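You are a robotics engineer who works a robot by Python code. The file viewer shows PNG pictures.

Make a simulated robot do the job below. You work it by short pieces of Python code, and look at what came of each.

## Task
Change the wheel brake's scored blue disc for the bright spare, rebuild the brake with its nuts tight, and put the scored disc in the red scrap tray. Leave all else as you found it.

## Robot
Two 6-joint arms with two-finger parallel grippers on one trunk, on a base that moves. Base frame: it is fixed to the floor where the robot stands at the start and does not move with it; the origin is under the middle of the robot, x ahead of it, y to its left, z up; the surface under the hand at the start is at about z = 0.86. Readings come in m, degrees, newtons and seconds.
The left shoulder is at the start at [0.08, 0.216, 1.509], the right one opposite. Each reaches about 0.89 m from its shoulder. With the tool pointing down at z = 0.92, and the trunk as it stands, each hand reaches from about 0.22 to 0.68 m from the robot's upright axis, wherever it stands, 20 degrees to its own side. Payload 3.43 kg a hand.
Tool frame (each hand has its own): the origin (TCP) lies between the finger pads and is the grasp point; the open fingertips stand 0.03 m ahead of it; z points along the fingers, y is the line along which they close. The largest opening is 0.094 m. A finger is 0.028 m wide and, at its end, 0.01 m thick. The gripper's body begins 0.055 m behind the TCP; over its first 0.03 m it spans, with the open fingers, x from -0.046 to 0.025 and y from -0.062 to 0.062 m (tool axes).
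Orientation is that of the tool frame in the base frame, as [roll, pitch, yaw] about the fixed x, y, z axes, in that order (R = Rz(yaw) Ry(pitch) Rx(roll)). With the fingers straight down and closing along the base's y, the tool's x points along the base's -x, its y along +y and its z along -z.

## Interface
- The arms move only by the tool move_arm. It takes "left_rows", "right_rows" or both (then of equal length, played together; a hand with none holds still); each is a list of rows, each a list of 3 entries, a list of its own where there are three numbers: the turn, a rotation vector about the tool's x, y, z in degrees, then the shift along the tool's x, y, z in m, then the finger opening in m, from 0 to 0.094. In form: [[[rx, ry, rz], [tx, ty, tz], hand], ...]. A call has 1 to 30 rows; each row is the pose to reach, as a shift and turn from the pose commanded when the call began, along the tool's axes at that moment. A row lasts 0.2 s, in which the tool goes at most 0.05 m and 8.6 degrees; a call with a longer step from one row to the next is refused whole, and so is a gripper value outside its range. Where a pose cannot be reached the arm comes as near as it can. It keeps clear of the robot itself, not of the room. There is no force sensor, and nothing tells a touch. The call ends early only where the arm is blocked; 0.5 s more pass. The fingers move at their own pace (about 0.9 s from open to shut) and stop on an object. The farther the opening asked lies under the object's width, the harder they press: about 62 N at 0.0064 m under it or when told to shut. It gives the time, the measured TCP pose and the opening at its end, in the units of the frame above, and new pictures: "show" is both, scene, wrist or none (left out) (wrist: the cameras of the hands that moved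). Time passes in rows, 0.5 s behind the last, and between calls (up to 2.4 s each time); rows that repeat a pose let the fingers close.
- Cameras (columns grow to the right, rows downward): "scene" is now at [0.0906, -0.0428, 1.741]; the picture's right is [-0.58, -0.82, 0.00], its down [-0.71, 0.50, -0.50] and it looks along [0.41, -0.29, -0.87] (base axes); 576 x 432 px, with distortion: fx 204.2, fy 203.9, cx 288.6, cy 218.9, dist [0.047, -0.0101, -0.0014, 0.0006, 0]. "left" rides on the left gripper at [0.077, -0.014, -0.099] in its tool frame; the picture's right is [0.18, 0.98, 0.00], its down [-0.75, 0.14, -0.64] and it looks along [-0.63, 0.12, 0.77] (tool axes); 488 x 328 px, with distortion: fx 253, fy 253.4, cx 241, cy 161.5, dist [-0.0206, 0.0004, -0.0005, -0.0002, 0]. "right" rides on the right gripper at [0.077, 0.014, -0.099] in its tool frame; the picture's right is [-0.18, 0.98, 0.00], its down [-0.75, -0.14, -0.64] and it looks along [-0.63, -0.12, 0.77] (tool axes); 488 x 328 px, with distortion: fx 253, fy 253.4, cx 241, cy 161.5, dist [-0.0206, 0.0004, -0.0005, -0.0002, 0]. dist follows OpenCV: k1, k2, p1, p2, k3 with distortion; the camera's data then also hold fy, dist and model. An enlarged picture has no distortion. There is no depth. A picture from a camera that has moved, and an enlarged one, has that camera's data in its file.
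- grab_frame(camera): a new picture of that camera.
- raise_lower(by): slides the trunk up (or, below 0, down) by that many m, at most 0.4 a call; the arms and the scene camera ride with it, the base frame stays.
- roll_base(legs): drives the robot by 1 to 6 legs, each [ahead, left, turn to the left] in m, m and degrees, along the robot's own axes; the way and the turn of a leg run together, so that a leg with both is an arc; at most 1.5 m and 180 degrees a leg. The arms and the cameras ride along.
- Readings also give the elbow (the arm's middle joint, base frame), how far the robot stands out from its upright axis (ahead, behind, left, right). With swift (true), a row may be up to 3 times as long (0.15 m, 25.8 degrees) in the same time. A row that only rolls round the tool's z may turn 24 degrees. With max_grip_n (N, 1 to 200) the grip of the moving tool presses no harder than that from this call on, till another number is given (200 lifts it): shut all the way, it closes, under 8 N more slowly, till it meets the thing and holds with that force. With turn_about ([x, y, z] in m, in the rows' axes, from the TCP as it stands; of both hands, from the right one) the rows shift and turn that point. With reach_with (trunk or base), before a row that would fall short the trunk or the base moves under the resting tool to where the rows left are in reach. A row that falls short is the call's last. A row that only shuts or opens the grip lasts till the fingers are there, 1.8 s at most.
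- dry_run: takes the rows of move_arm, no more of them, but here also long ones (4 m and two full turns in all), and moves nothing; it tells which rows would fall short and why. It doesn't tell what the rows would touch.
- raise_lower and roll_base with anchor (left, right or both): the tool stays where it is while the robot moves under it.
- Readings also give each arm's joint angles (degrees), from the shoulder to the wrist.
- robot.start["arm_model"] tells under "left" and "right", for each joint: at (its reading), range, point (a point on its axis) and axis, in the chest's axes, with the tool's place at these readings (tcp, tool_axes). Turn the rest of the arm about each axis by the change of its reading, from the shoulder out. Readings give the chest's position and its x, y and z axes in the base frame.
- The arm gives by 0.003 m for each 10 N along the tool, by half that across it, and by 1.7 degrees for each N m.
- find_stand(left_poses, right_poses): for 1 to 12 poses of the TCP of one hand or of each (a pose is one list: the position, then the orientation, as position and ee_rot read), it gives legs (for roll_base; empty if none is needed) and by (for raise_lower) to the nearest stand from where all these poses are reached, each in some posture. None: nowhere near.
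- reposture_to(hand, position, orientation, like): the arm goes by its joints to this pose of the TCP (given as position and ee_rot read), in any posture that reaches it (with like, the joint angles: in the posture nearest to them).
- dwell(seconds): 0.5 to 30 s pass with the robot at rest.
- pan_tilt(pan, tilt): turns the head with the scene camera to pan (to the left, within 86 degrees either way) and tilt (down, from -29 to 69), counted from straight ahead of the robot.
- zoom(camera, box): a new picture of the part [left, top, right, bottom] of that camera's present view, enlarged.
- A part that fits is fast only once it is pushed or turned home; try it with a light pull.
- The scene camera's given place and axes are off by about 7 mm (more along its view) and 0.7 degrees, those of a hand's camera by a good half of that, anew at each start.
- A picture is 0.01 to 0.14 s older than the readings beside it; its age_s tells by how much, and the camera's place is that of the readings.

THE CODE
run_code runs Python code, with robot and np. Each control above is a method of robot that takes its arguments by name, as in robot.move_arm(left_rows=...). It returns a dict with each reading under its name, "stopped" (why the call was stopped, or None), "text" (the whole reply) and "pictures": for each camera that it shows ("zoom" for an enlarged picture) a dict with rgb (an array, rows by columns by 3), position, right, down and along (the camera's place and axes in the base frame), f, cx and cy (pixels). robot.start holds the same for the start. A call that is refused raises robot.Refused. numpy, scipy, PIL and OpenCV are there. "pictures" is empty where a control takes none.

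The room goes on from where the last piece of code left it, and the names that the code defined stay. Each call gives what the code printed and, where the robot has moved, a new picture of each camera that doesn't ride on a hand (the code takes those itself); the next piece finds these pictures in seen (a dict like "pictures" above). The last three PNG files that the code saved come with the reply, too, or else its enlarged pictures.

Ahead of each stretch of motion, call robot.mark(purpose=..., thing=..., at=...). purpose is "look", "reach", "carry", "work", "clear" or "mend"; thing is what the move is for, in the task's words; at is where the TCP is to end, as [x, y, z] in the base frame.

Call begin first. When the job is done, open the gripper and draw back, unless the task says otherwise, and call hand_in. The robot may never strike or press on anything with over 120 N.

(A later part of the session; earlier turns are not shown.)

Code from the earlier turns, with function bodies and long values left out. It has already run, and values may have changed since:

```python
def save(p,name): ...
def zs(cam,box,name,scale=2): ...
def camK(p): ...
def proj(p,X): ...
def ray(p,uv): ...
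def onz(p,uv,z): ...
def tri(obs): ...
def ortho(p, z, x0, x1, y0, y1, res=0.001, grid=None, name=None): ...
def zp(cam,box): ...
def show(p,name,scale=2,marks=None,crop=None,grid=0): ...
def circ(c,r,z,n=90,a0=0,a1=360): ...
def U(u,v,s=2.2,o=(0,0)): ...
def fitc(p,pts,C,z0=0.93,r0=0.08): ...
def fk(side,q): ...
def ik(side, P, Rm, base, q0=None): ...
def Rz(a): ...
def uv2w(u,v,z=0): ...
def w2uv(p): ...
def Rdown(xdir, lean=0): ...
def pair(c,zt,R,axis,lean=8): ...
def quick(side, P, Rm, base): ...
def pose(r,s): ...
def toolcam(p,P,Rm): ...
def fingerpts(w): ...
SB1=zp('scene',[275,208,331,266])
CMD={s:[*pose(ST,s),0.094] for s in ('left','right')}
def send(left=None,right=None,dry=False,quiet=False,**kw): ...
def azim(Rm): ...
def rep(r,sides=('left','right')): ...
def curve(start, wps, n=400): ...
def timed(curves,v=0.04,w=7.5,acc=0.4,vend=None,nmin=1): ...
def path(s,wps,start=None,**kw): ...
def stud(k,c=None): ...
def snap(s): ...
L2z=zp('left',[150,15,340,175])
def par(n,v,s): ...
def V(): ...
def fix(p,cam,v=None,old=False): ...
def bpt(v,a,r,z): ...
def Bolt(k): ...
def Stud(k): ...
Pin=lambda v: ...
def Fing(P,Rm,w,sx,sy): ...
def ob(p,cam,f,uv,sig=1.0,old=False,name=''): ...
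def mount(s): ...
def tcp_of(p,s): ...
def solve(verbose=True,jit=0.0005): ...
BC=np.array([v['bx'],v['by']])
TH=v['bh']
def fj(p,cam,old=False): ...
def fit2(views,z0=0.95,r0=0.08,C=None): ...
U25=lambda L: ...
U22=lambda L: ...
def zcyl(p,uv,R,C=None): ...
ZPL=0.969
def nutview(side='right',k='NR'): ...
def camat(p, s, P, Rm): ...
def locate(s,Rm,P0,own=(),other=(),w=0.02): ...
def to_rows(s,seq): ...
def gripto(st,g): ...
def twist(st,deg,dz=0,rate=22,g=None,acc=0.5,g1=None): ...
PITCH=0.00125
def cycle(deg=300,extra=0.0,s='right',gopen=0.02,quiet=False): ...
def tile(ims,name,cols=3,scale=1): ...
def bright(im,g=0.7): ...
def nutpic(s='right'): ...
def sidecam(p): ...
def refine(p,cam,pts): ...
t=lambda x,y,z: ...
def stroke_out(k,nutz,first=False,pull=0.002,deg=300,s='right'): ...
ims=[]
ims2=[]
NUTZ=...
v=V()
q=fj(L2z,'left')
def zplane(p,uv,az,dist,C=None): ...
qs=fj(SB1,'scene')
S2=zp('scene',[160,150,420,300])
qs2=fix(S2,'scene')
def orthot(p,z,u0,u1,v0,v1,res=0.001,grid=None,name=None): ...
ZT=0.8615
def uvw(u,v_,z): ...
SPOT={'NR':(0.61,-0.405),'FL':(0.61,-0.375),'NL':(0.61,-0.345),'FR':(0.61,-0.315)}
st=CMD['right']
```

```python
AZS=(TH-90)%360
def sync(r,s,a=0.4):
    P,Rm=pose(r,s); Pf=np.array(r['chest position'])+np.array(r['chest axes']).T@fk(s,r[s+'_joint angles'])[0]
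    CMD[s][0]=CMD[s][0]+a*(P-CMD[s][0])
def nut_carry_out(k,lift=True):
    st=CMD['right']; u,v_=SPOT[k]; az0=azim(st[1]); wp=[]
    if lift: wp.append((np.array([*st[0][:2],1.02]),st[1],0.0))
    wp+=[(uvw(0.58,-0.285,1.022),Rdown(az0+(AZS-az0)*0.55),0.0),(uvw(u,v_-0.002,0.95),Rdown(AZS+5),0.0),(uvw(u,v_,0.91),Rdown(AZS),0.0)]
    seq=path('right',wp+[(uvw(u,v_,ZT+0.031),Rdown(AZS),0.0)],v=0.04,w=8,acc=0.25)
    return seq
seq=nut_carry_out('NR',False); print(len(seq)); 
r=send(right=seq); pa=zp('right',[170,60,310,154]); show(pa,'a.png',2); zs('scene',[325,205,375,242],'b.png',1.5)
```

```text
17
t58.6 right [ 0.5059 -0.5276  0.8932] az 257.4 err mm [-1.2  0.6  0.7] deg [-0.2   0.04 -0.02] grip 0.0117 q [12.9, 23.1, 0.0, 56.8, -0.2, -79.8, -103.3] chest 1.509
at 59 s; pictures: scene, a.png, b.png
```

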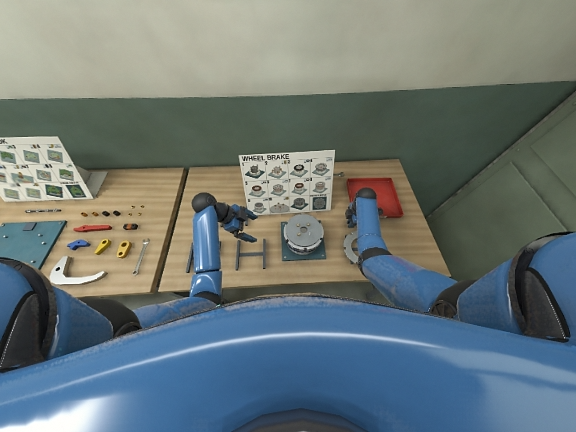

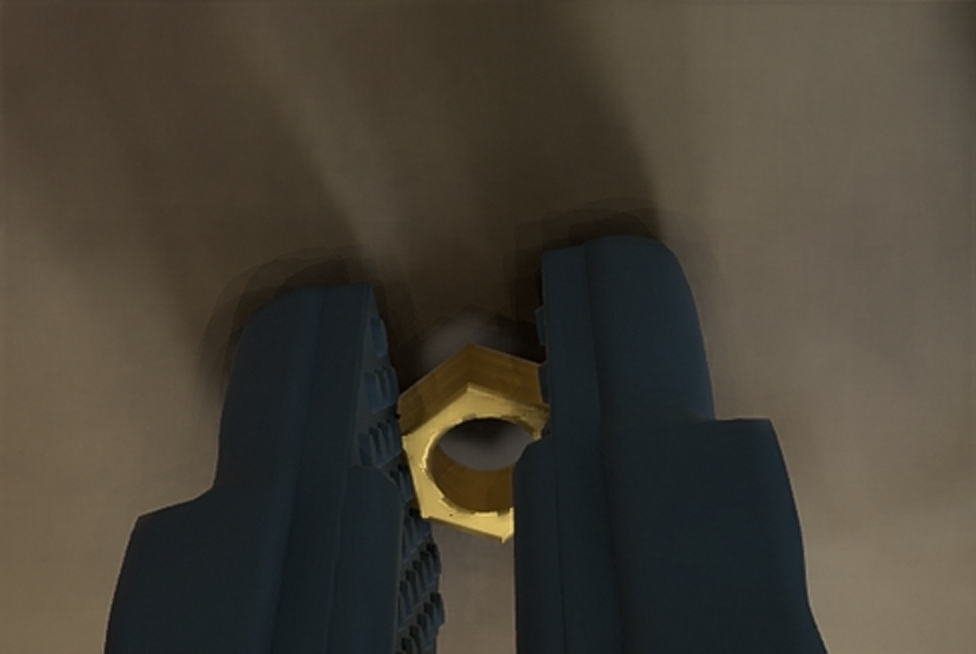

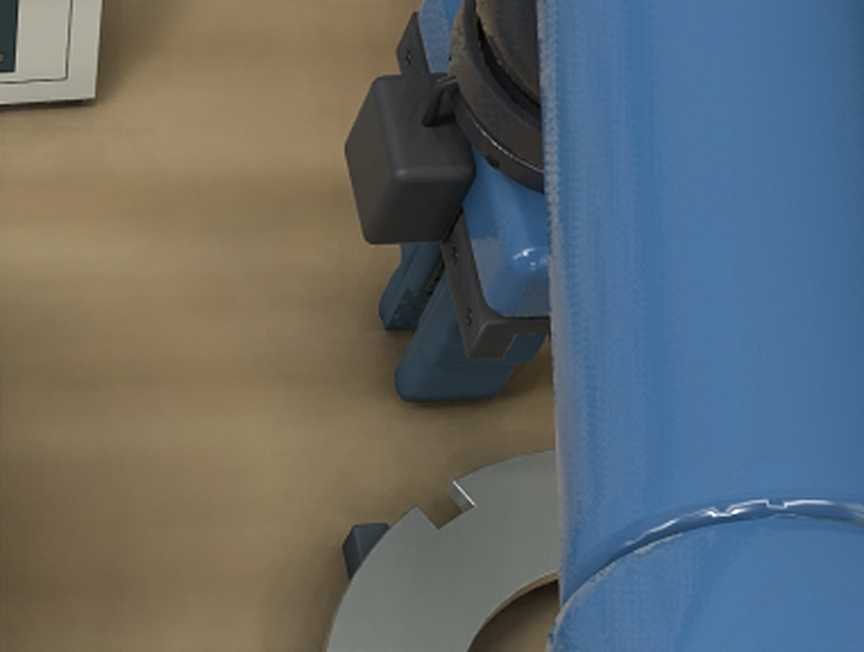

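```python
PLACED={}
def nut_release(k,dz=-0.0015):
    st=CMD['right']; seq=[(st[0]+[0,0,dz],st[1],0.0)] if abs(dz)>0.0003 else []
    seq+=gripto(seq[-1] if seq else st,0.022)
    r=send(right=seq); PLACED[k]=(zp('right',[170,60,310,154]),pose(r,'right')); return r
def to_nut(k,az=53.5):
    st=CMD['right']; xy=Stud(k)(V())[:2]; u,v_,_=w2uv(st[0])
    wp=[(st[0]+[0,0,0.02],st[1],0.022),(uvw(0.60,(v_-0.26)/2,0.99),Rdown(AZS-55),0.022),(uvw(0.575,-0.25,1.026),Rdown(AZS-125),0.022),(np.array([*xy,1.022]),Rdown(az+8),0.022),(np.array([*xy,1.012]),Rdown(az),0.022),(np.array([*xy,1.0012]),Rdown(az),0.022)]
    try: return send(right=path('right',wp,v=0.04,w=18,acc=0.25))
    except robot.Refused as e:
        print('refused',e); return send(right=path('right',wp,v=0.04,w=8,acc=0.25))
nut_release('NR')
robot.mark(purpose='reach',thing='second nut',at=[*Stud('FL')(v)[:2],1.001])
r=to_nut('FL'); pa,pb=nutview(k='FL'); show(PLACED['NR'][0],'c.png',1.5)
```

```text
t59.4 right [ 0.5062 -0.5282  0.8912] az 257.4 err mm [-0.9 -0.   0.2] deg [-0.2   0.04 -0.02] grip 0.0219 q [12.9, 23.2, 0.0, 56.5, -0.2, -79.6, -103.3] chest 1.509
refused row 3 steps farther than a row can; nothing moved
t65.9 right [ 0.521  -0.2579  1.0004] az 53.5 err mm [ 0.9  1.5 -0.8] deg [-0.1  0.2 -0. ] grip 0.0219 q [-20.4, 15.9, 0.0, 87.2, -0.1, -103.3, 134.0] chest 1.509
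at 66 s; pictures: scene, a.png, b.png, c.png
```

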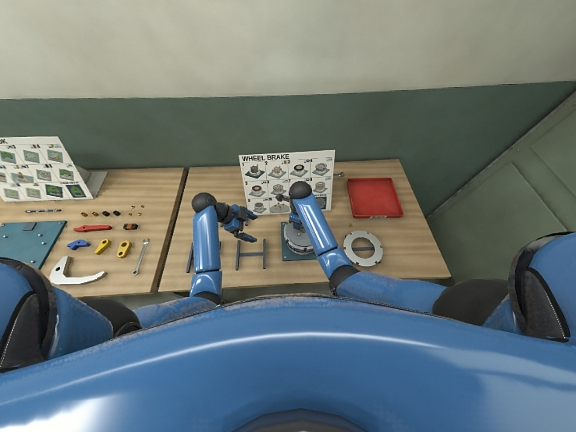

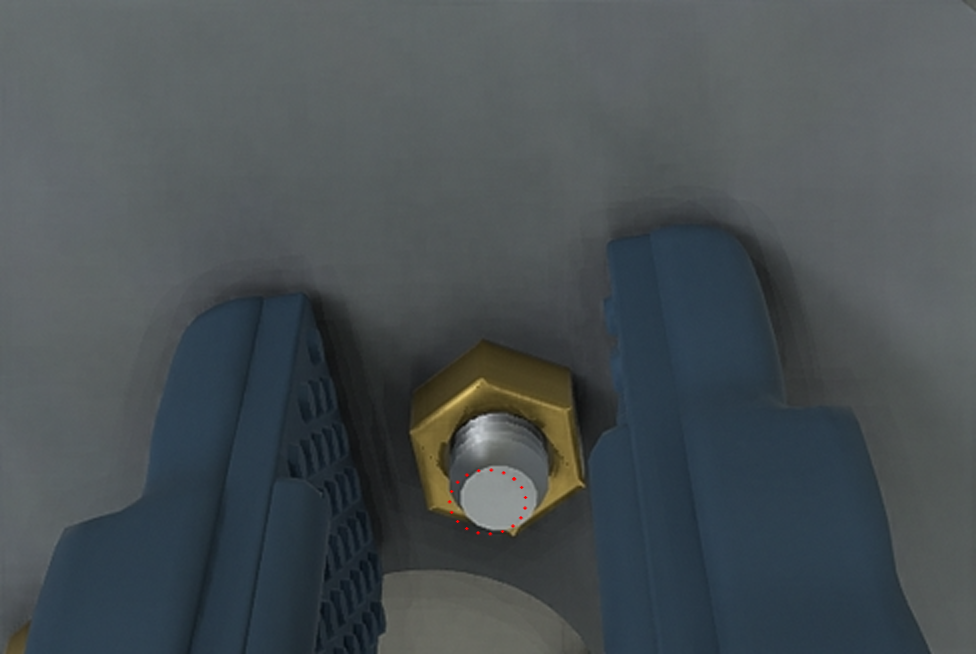

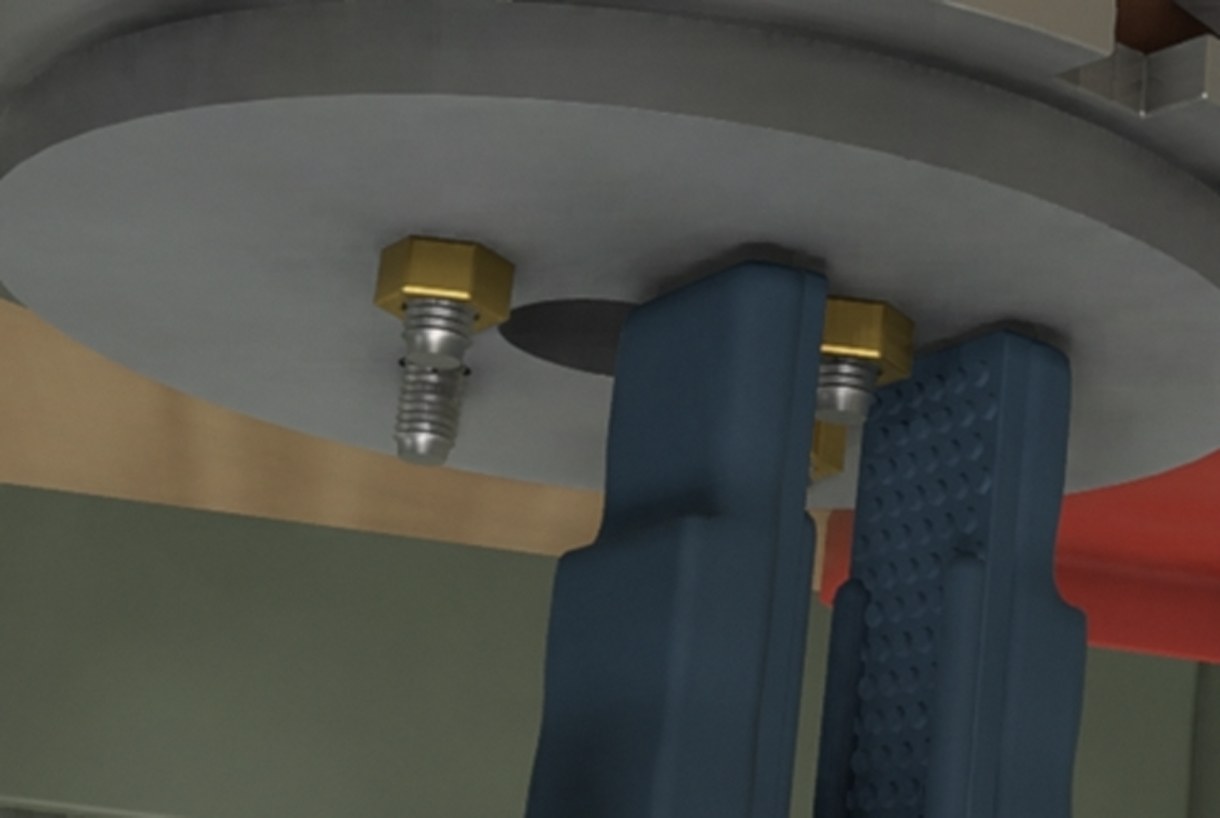

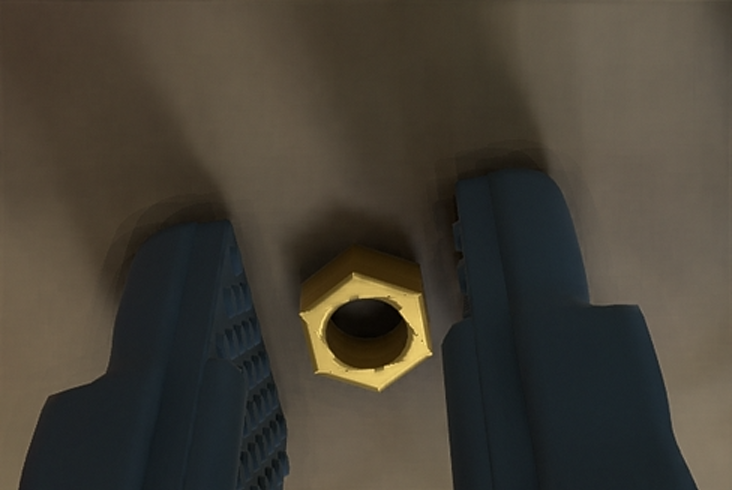

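```python
sync(r,'right',0.7)
robot.mark(purpose='work',thing='second nut',at=[*Stud('FL')(v)[:2],1.006])
NUTZ=ZPL; ims=[]
for i in range(4):
    r=stroke_out('FL',NUTZ,first=(i==0),pull=0.0025 if i==3 else 0); NUTZ+=PITCH*300/360; ims.append(nutpic())
tile([bright(p['rgb']) for p in ims],'a.png',2,1.3); show(zp('left',[175,125,275,195]),'b.png',2.5)
```

```text
t69.9 right [ 0.5203 -0.2597  1.0008] az 353.8 err mm [ 0.2 -0.3 -0.4] deg [-0.2   0.02  0.3 ] grip 0.0118 q [-20.3, 15.7, 0.0, 87.5, -0.1, -103.2, -166.3] chest 1.5091
t77.3 right [ 0.5195 -0.2591  1.0006] az 353.4 err mm [-0.6  0.3 -0.6] deg [ 0.11  0.09 -0.1 ] grip 0.0118 q [-20.3, 15.6, 0.0, 87.7, 0.1, -103.3, -166.1] chest 1.5091
t85.1 right [ 0.5186 -0.2596  1.0008] az 353.4 err mm [-1.5 -0.2 -0.4] deg [-0.1   0.01 -0.1 ] grip 0.0118 q [-20.4, 15.6, 0.0, 87.6, -0.1, -103.2, -166.0] chest 1.5076
t92.8 right [ 0.5198 -0.2591  1.0022] az 353.7 err mm [-0.3  0.3 -2.5] deg [0.03 0.3  0.2 ] grip 0.0118 q [-20.3, 15.7, 0.0, 87.8, 0.1, -103.7, -166.4] chest 1.5076
at 93 s; pictures: scene, a.png, b.png
```

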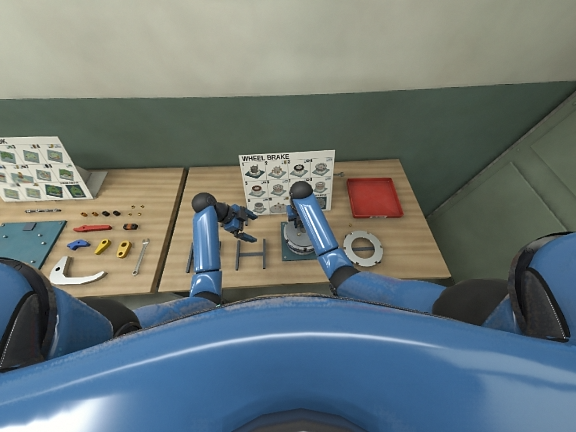

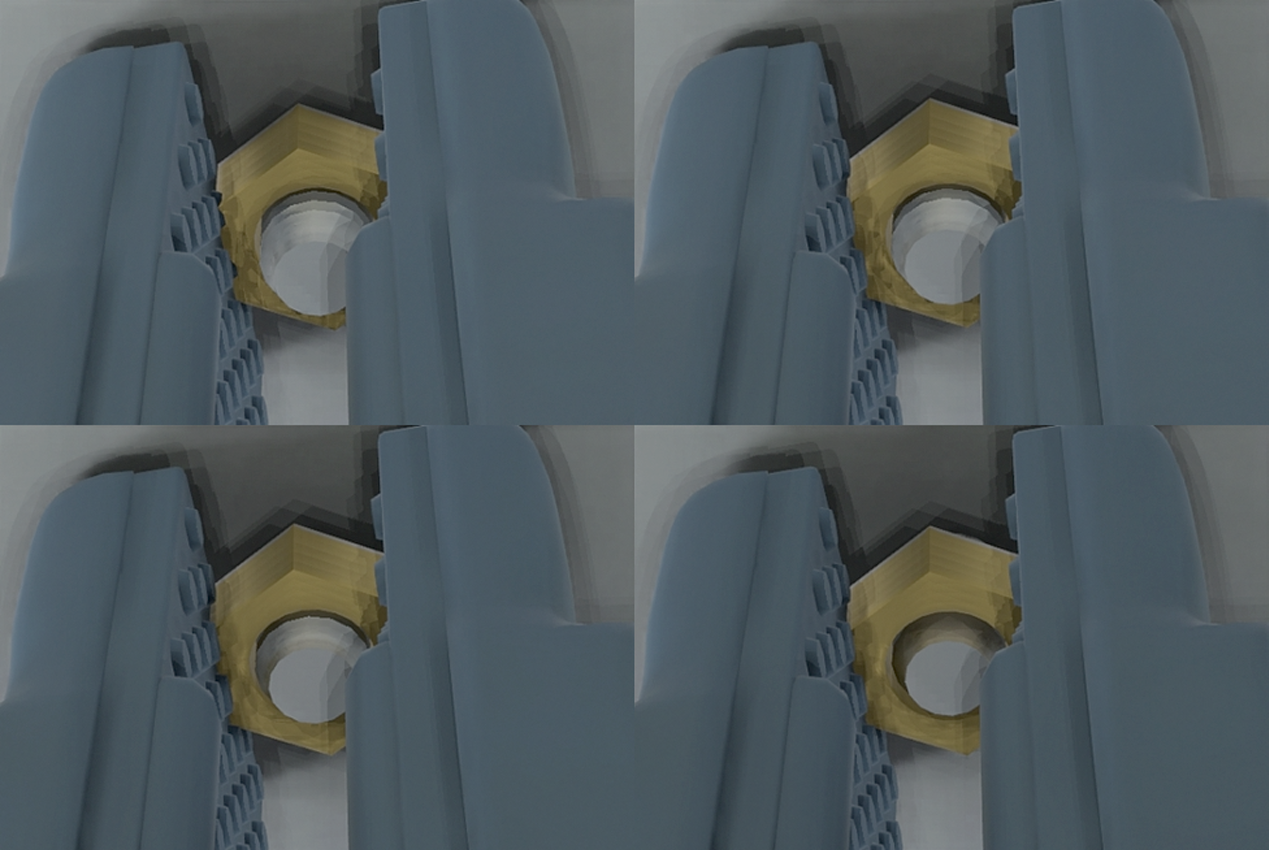

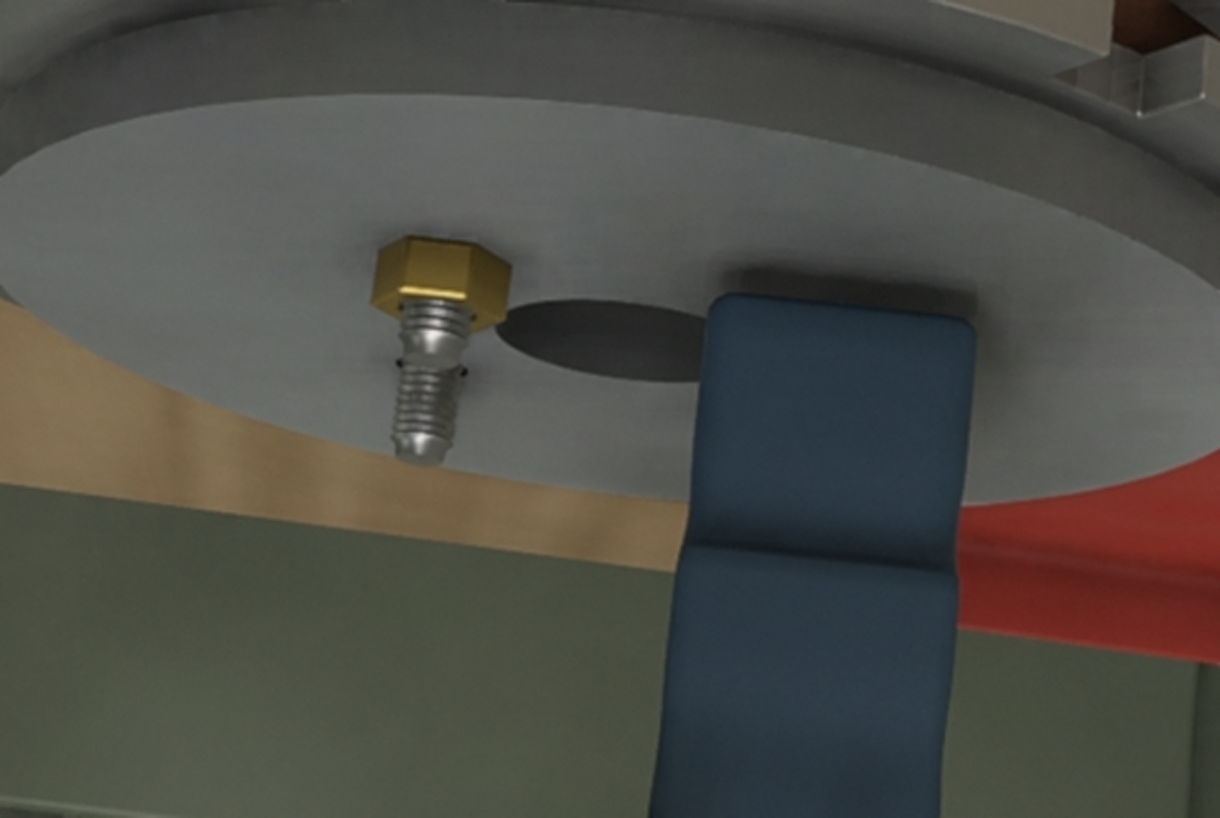

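```python
r=stroke_out('FL',NUTZ,pull=0.003); p5=nutpic(); tile([bright(ims[-1]['rgb']),bright(p5['rgb'])],'a.png',2,1.3)
```

```text
t100.2 right [ 0.5201 -0.2591  1.0072] az 353.7 err mm [0.  0.3 1. ] deg [-0.08  0.21  0.2 ] grip 0.0118 q [-20.3, 15.9, 0.0, 88.4, -0.1, -104.4, -166.3] chest 1.5076
at 100 s; pictures: scene, a.png
```

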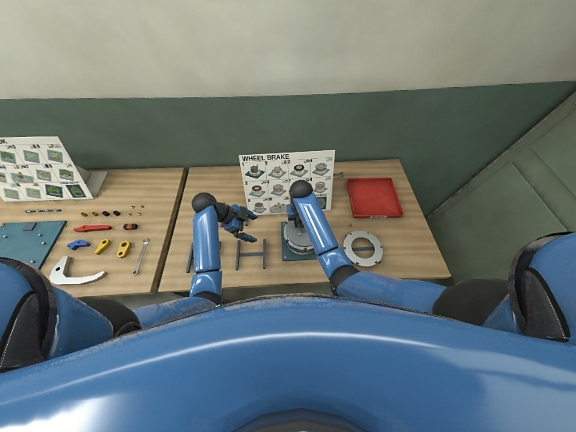

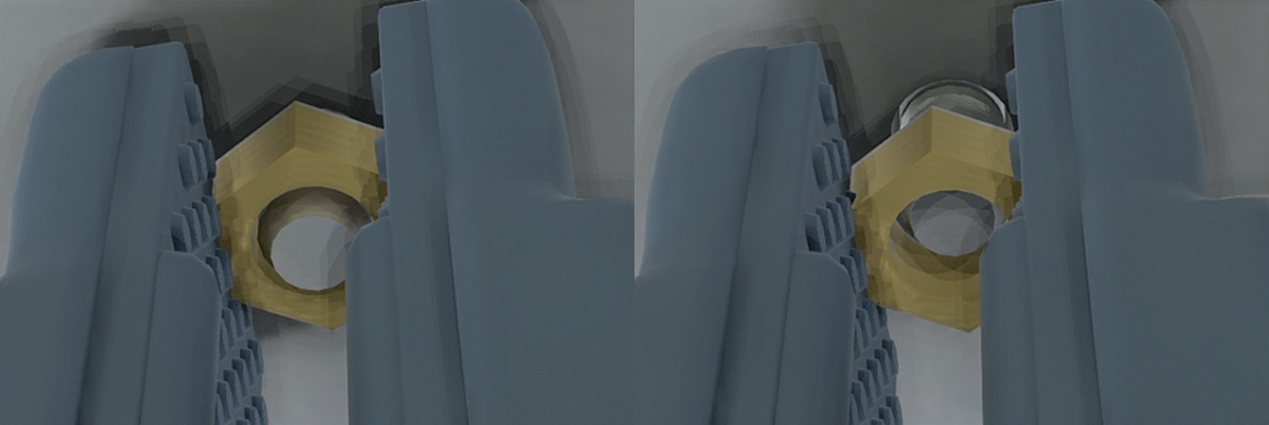

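```python
def to_nut(k,az=53.5):
    st=CMD['right']; xy=Stud(k)(V())[:2]; u,v_,_=w2uv(st[0])
    wp=[(st[0]+[0,0,0.02],st[1],0.022),(uvw(0.60,min((v_-0.26)/2,-0.305),0.995),Rdown(AZS-55),0.022),(uvw(0.575,-0.25,1.028),Rdown(AZS-125),0.022),(np.array([*xy,1.022]),Rdown(az+8),0.022),(np.array([*xy,1.012]),Rdown(az),0.022),(np.array([*xy,1.0012]),Rdown(az),0.022)]
    return send(right=path('right',wp,v=0.04,w=8.4,acc=0.3))
def put_nut(k):
    seq=nut_carry_out(k); st=seq[-1]; seq[-1]=(st[0]+[0,0,-0.0008],st[1],0.0)
    r=send(right=seq); assert r['right_grip_width']>0.010
    dz=ZT+0.0303-r['right_position'][2]
    return nut_release(k,dz if dz<-0.0012 else 0)
robot.mark(purpose='carry',thing='second nut',at=uvw(*SPOT['FL'],0.892).tolist())
r=put_nut('FL'); sync(r,'right',0.3)
robot.mark(purpose='reach',thing='third nut',at=[*Stud('NL')(v)[:2],1.001])
r=to_nut('NL'); pa,pb=nutview(k='NL'); show(PLACED['FL'][0],'c.png',1.5)
```

```text
t104.1 right [ 0.5127 -0.4984  0.893 ] az 257.6 err mm [-1.   0.5  1.3] deg [-0.14 -0.17  0.18] grip 0.0117 q [9.3, 21.7, 0.0, 58.9, -0.1, -80.4, -99.7] chest 1.5076
t104.8 right [ 0.5137 -0.4978  0.8918] az 257.6 err mm [0.  1.1 0.1] deg [-0.12 -0.08  0.18] grip 0.0218 q [9.3, 21.8, 0.0, 58.7, -0.1, -80.3, -99.7] chest 1.5076
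t111.3 right [ 0.4745 -0.2488  1.001 ] az 53.7 err mm [-1.6  0.7 -0.2] deg [-0.02  0.14  0.2 ] grip 0.0218 q [-22.5, 9.0, 0.0, 96.6, -0.1, -105.8, 135.8] chest 1.5076
at 111 s; pictures: scene, a.png, b.png, c.png
```

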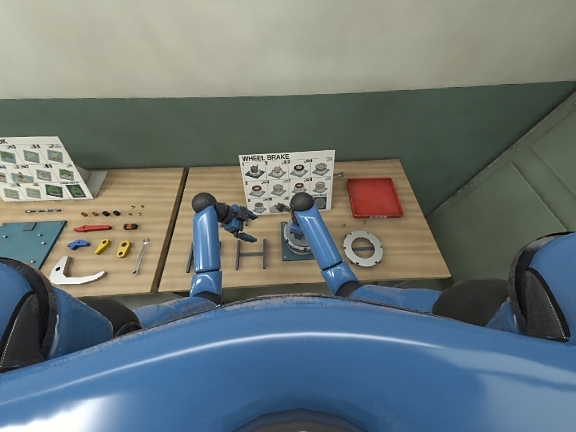

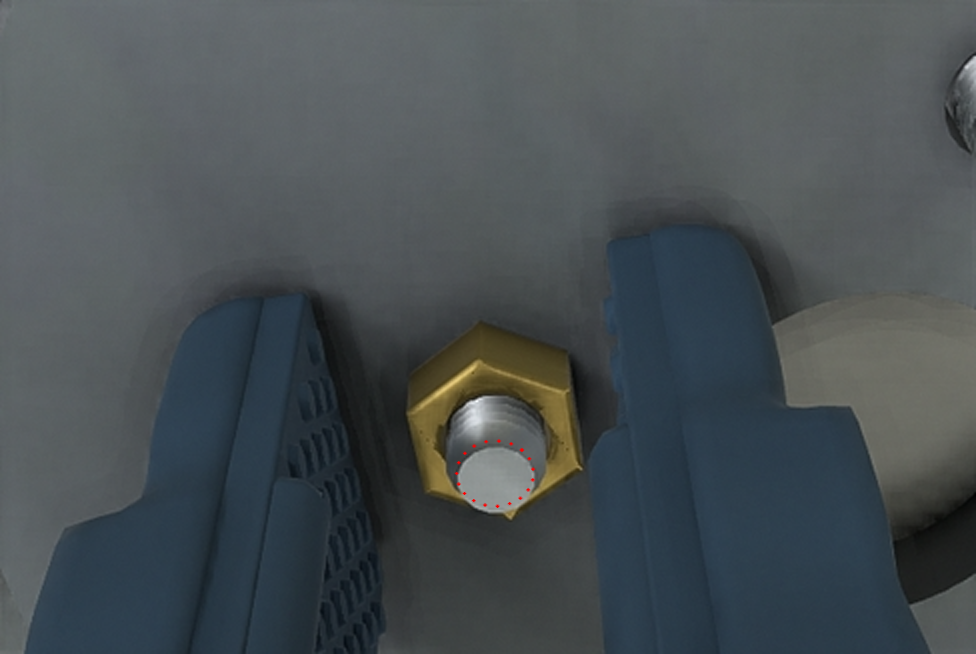

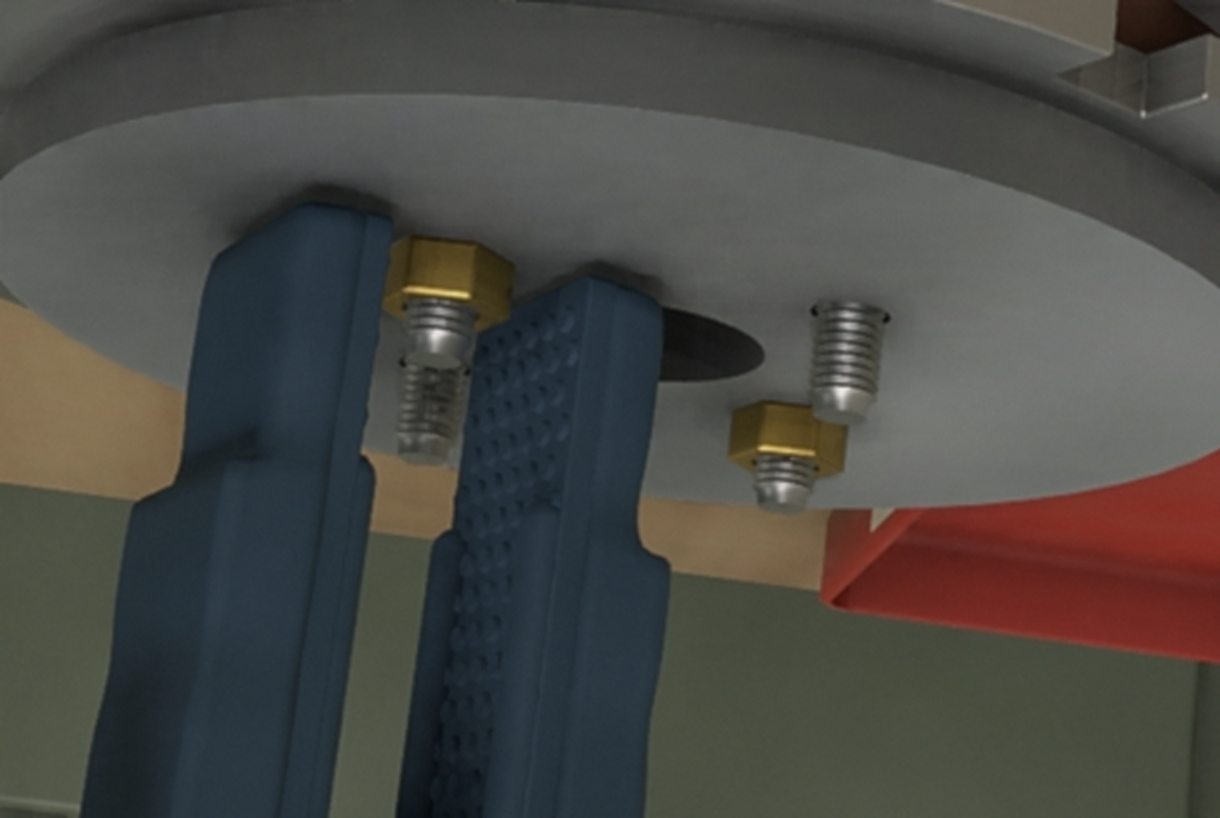

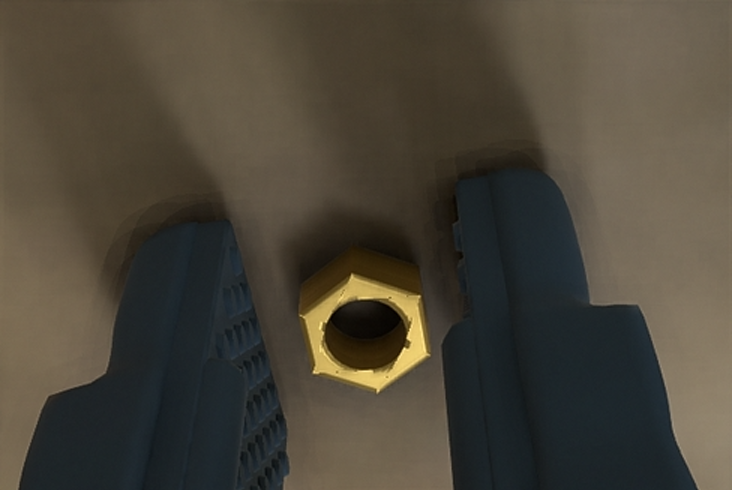

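```python
def unscrew(k,name):
    robot.mark(purpose='work',thing=name,at=[*Stud(k)(v)[:2],1.006])
    nz=ZPL; ims=[]
    for i in range(5):
        r=stroke_out(k,nz,first=(i==0),pull=0.003 if i==4 else 0); nz+=PITCH*300/360; ims.append(nutpic())
        assert 0.0105<r['right_grip_width']<0.0135
    tile([bright(p['rgb']) for p in ims],'a.png',3,0.9); return r
sync(r,'right',0.6)
r=unscrew('NL','third nut')
```

```text
t115.3 right [ 0.4747 -0.249   1.0007] az 353.5 err mm [-1.4  0.5 -0.5] deg [ 0.02  0.2  -0.  ] grip 0.012 q [-22.3, 9.0, 0.0, 96.6, 0.2, -105.7, -164.0] chest 1.5084
t122.7 right [ 0.4743 -0.2493  1.0023] az 353.5 err mm [-1.8  0.2  1.1] deg [ 0.02  0.2  -0.  ] grip 0.012 q [-22.3, 9.1, 0.0, 96.6, 0.2, -105.9, -164.1] chest 1.5081
t130.3 right [ 0.4756 -0.249   1.0028] az 353.5 err mm [-0.5  0.5  1.6] deg [ 0.03  0.3  -0.  ] grip 0.012 q [-22.3, 9.2, 0.0, 96.6, 0.2, -106.0, -164.0] chest 1.5081
t137.7 right [ 0.4759 -0.249   1.0026] az 353.4 err mm [-0.2  0.5  0.4] deg [-0.09  0.11 -0.1 ] grip 0.012 q [-22.4, 9.2, 0.0, 96.6, 0.1, -105.9, -163.9] chest 1.5082
t145.2 right [ 0.476  -0.2509  1.0066] az 353.5 err mm [-0.1 -1.4  0.4] deg [ 0.1  -0.01 -0.  ] grip 0.012 q [-22.3, 9.2, 0.0, 97.2, 0.0, -106.5, -164.1] chest 1.5082
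at 145 s; pictures: scene, a.png
```

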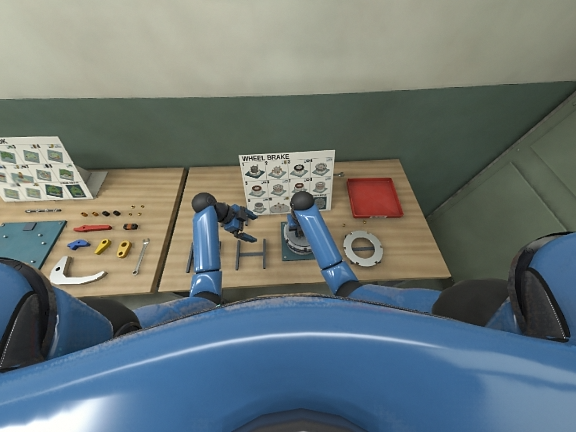

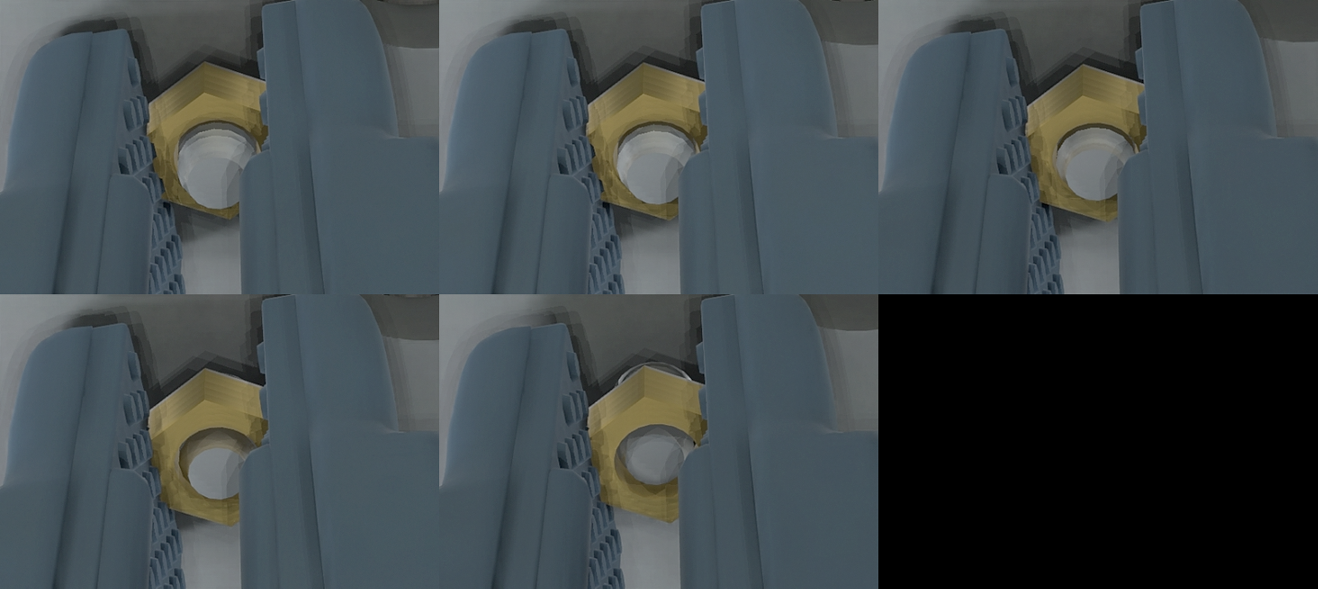

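```python
robot.mark(purpose='carry',thing='third nut',at=uvw(*SPOT['NL'],0.892).tolist())
r=put_nut('NL'); sync(r,'right',0.3)
robot.mark(purpose='reach',thing='fourth nut',at=[*Stud('FR')(v)[:2],1.001])
r=to_nut('FR'); pa,pb=nutview(k='FR'); show(PLACED['NL'][0],'c.png',1.5)
```

```text
t149.0 right [ 0.521  -0.4706  0.8933] az 257.5 err mm [ 0.8 -1.   1.6] deg [-0.14 -0.17  0.08] grip 0.012 q [6.0, 21.3, 0.0, 59.8, 0.0, -80.8, -96.5] chest 1.5082
t150.1 right [ 0.5209 -0.4718  0.8902] az 257.6 err mm [ 0.7 -2.2 -0. ] deg [-0.14 -0.17  0.18] grip 0.0218 q [6.0, 21.3, 0.0, 59.3, 0.0, -80.5, -96.5] chest 1.5082
t156.3 right [ 0.5107 -0.3034  1.0001] az 53.6 err mm [ 0.4 -0.1 -1.1] deg [-0.06 -0.08  0.1 ] grip 0.0218 q [-14.8, 13.6, 0.0, 90.3, -0.1, -103.9, 128.3] chest 1.5082
at 156 s; pictures: scene, a.png, b.png, c.png
```

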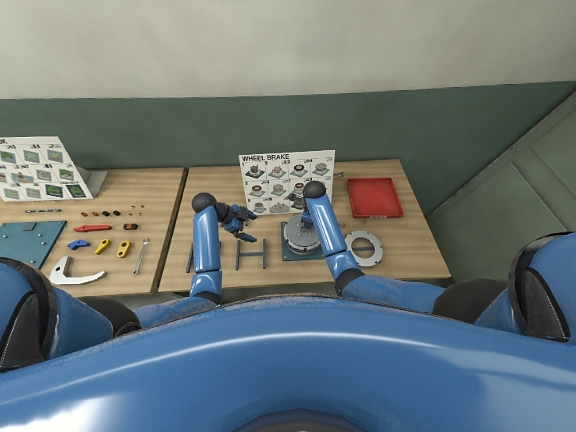

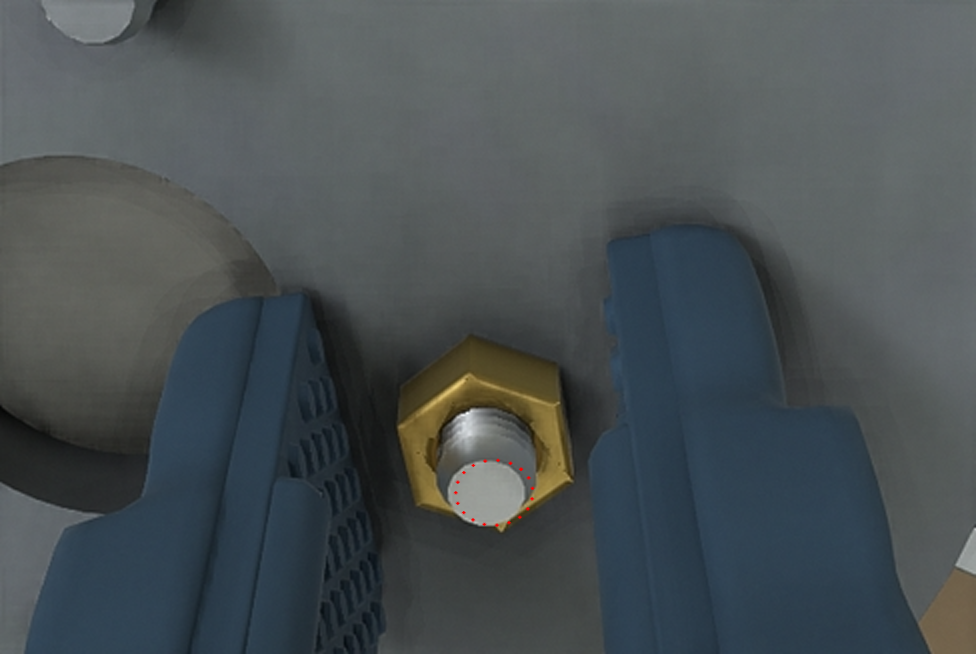

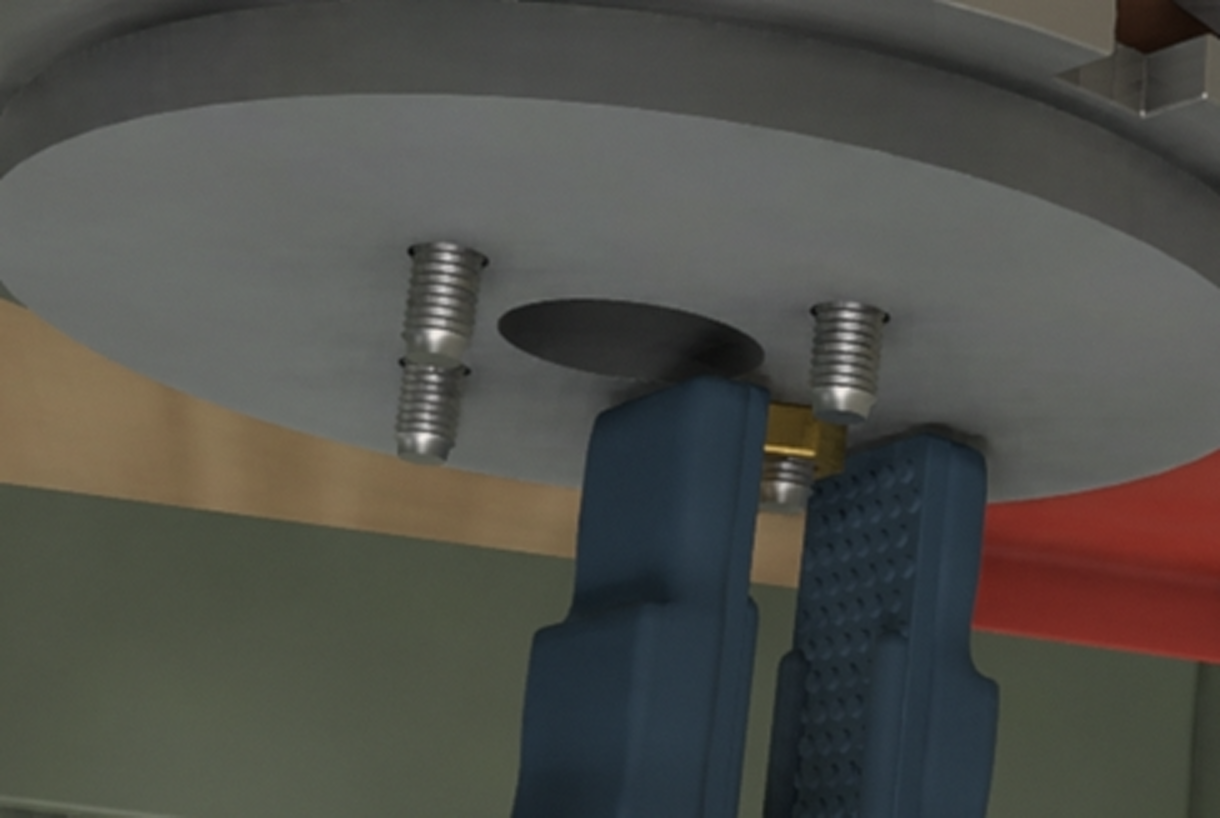

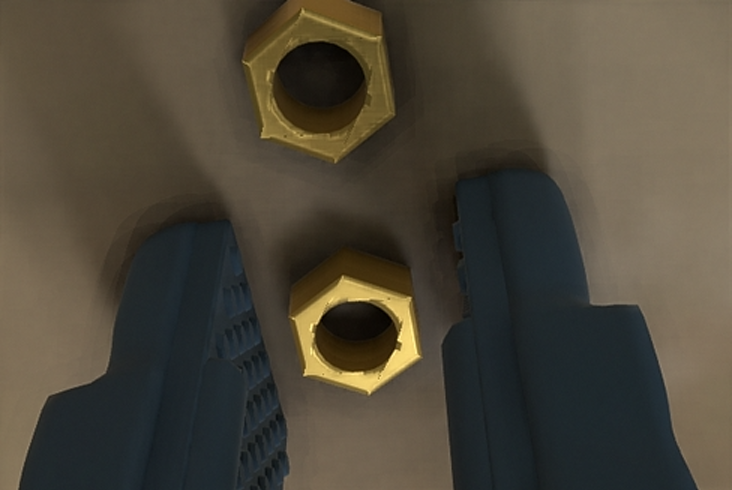

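```python
def unscrew(k,name,d0=300):
    robot.mark(purpose='work',thing=name,at=[*Stud(k)(v)[:2],1.006])
    nz=ZPL; ims=[]
    for i in range(5):
        r=stroke_out(k,nz,first=(i==0),pull=0.003 if i==4 else 0,deg=d0 if i==0 else 300); nz+=PITCH*300/360; ims.append(nutpic())
        assert 0.0105<r['right_grip_width']<0.0135
    tile([bright(p['rgb']) for p in ims],'a.png',3,0.9); return r
sync(r,'right',0.5)
r=unscrew('FR','fourth nut',296)
```

```text
t160.2 right [ 0.5106 -0.3042  1.0021] az 349.9 err mm [ 0.1 -0.8  0.4] deg [-0.21 -0.06  0.4 ] grip 0.012 q [-14.8, 13.7, 0.0, 90.5, -0.3, -104.2, -167.9] chest 1.5082
t167.8 right [ 0.5093 -0.3034  1.0037] az 349.4 err mm [-1.  -0.1  2.5] deg [-0.1   0.02 -0.1 ] grip 0.0121 q [-14.7, 13.6, 0.0, 90.8, -0.1, -104.4, -167.6] chest 1.5083
t175.7 right [ 0.5097 -0.3032  1.0022] az 349.8 err mm [-0.6  0.1  1. ] deg [0.12 0.08 0.3 ] grip 0.0121 q [-14.5, 13.7, 0.0, 90.5, 0.1, -104.3, -168.0] chest 1.5086
t183.4 right [ 0.5096 -0.3031  1.0021] az 349.4 err mm [-0.7  0.2 -0.1] deg [ 0.04  0.2  -0.1 ] grip 0.0121 q [-14.7, 13.7, 0.0, 90.4, 0.0, -104.4, -167.5] chest 1.508
t191.2 right [ 0.5105 -0.3037  1.0057] az 349.5 err mm [ 0.2 -0.4 -0.5] deg [-0.08  0.12  0.  ] grip 0.012 q [-14.7, 13.7, 0.0, 91.3, -0.1, -104.9, -167.7] chest 1.508
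at 191 s; pictures: scene, a.png
```

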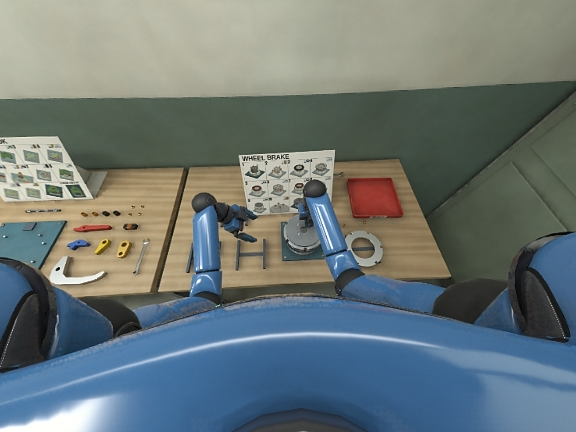

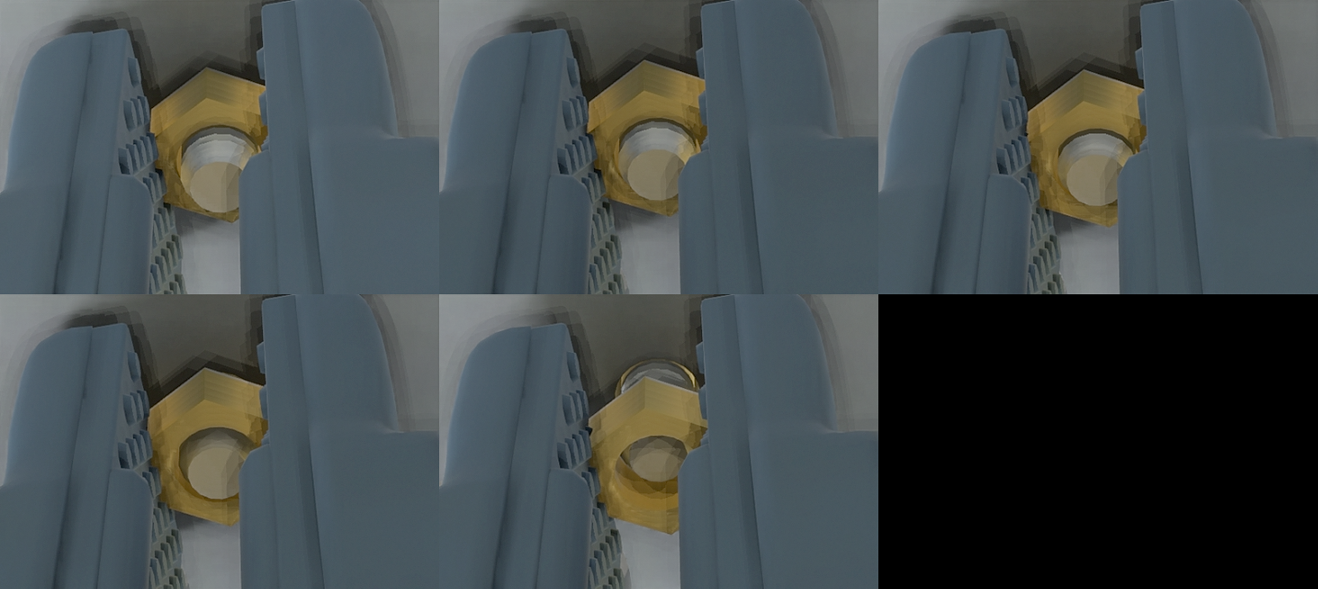

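```python
robot.mark(purpose='carry',thing='fourth nut',at=uvw(*SPOT['FR'],0.892).tolist())
r=put_nut('FR'); sync(r,'right',0.3)
show(PLACED['FR'][0],'c.png',1.5)
SA=zp('scene',[175,225,280,280]); show(SA,'a.png',2.2,grid=50)
RS=snap('right'); show(RS,'b.png',2)
```

```text
t195.0 right [ 0.5268 -0.4406  0.8916] az 257.5 err mm [ 0.1 -0.3 -0.1] deg [-0.14 -0.17  0.08] grip 0.012 q [2.3, 20.7, 0.0, 60.5, 0.0, -81.1, -92.7] chest 1.5087
t196.1 right [ 0.5264 -0.4403  0.8917] az 257.5 err mm [-0.3  0.   0. ] deg [-0.14 -0.17  0.08] grip 0.0217 q [2.2, 20.6, 0.0, 60.6, 0.0, -81.1, -92.7] chest 1.5087
at 196 s; pictures: scene, c.png, a.png, b.png
```

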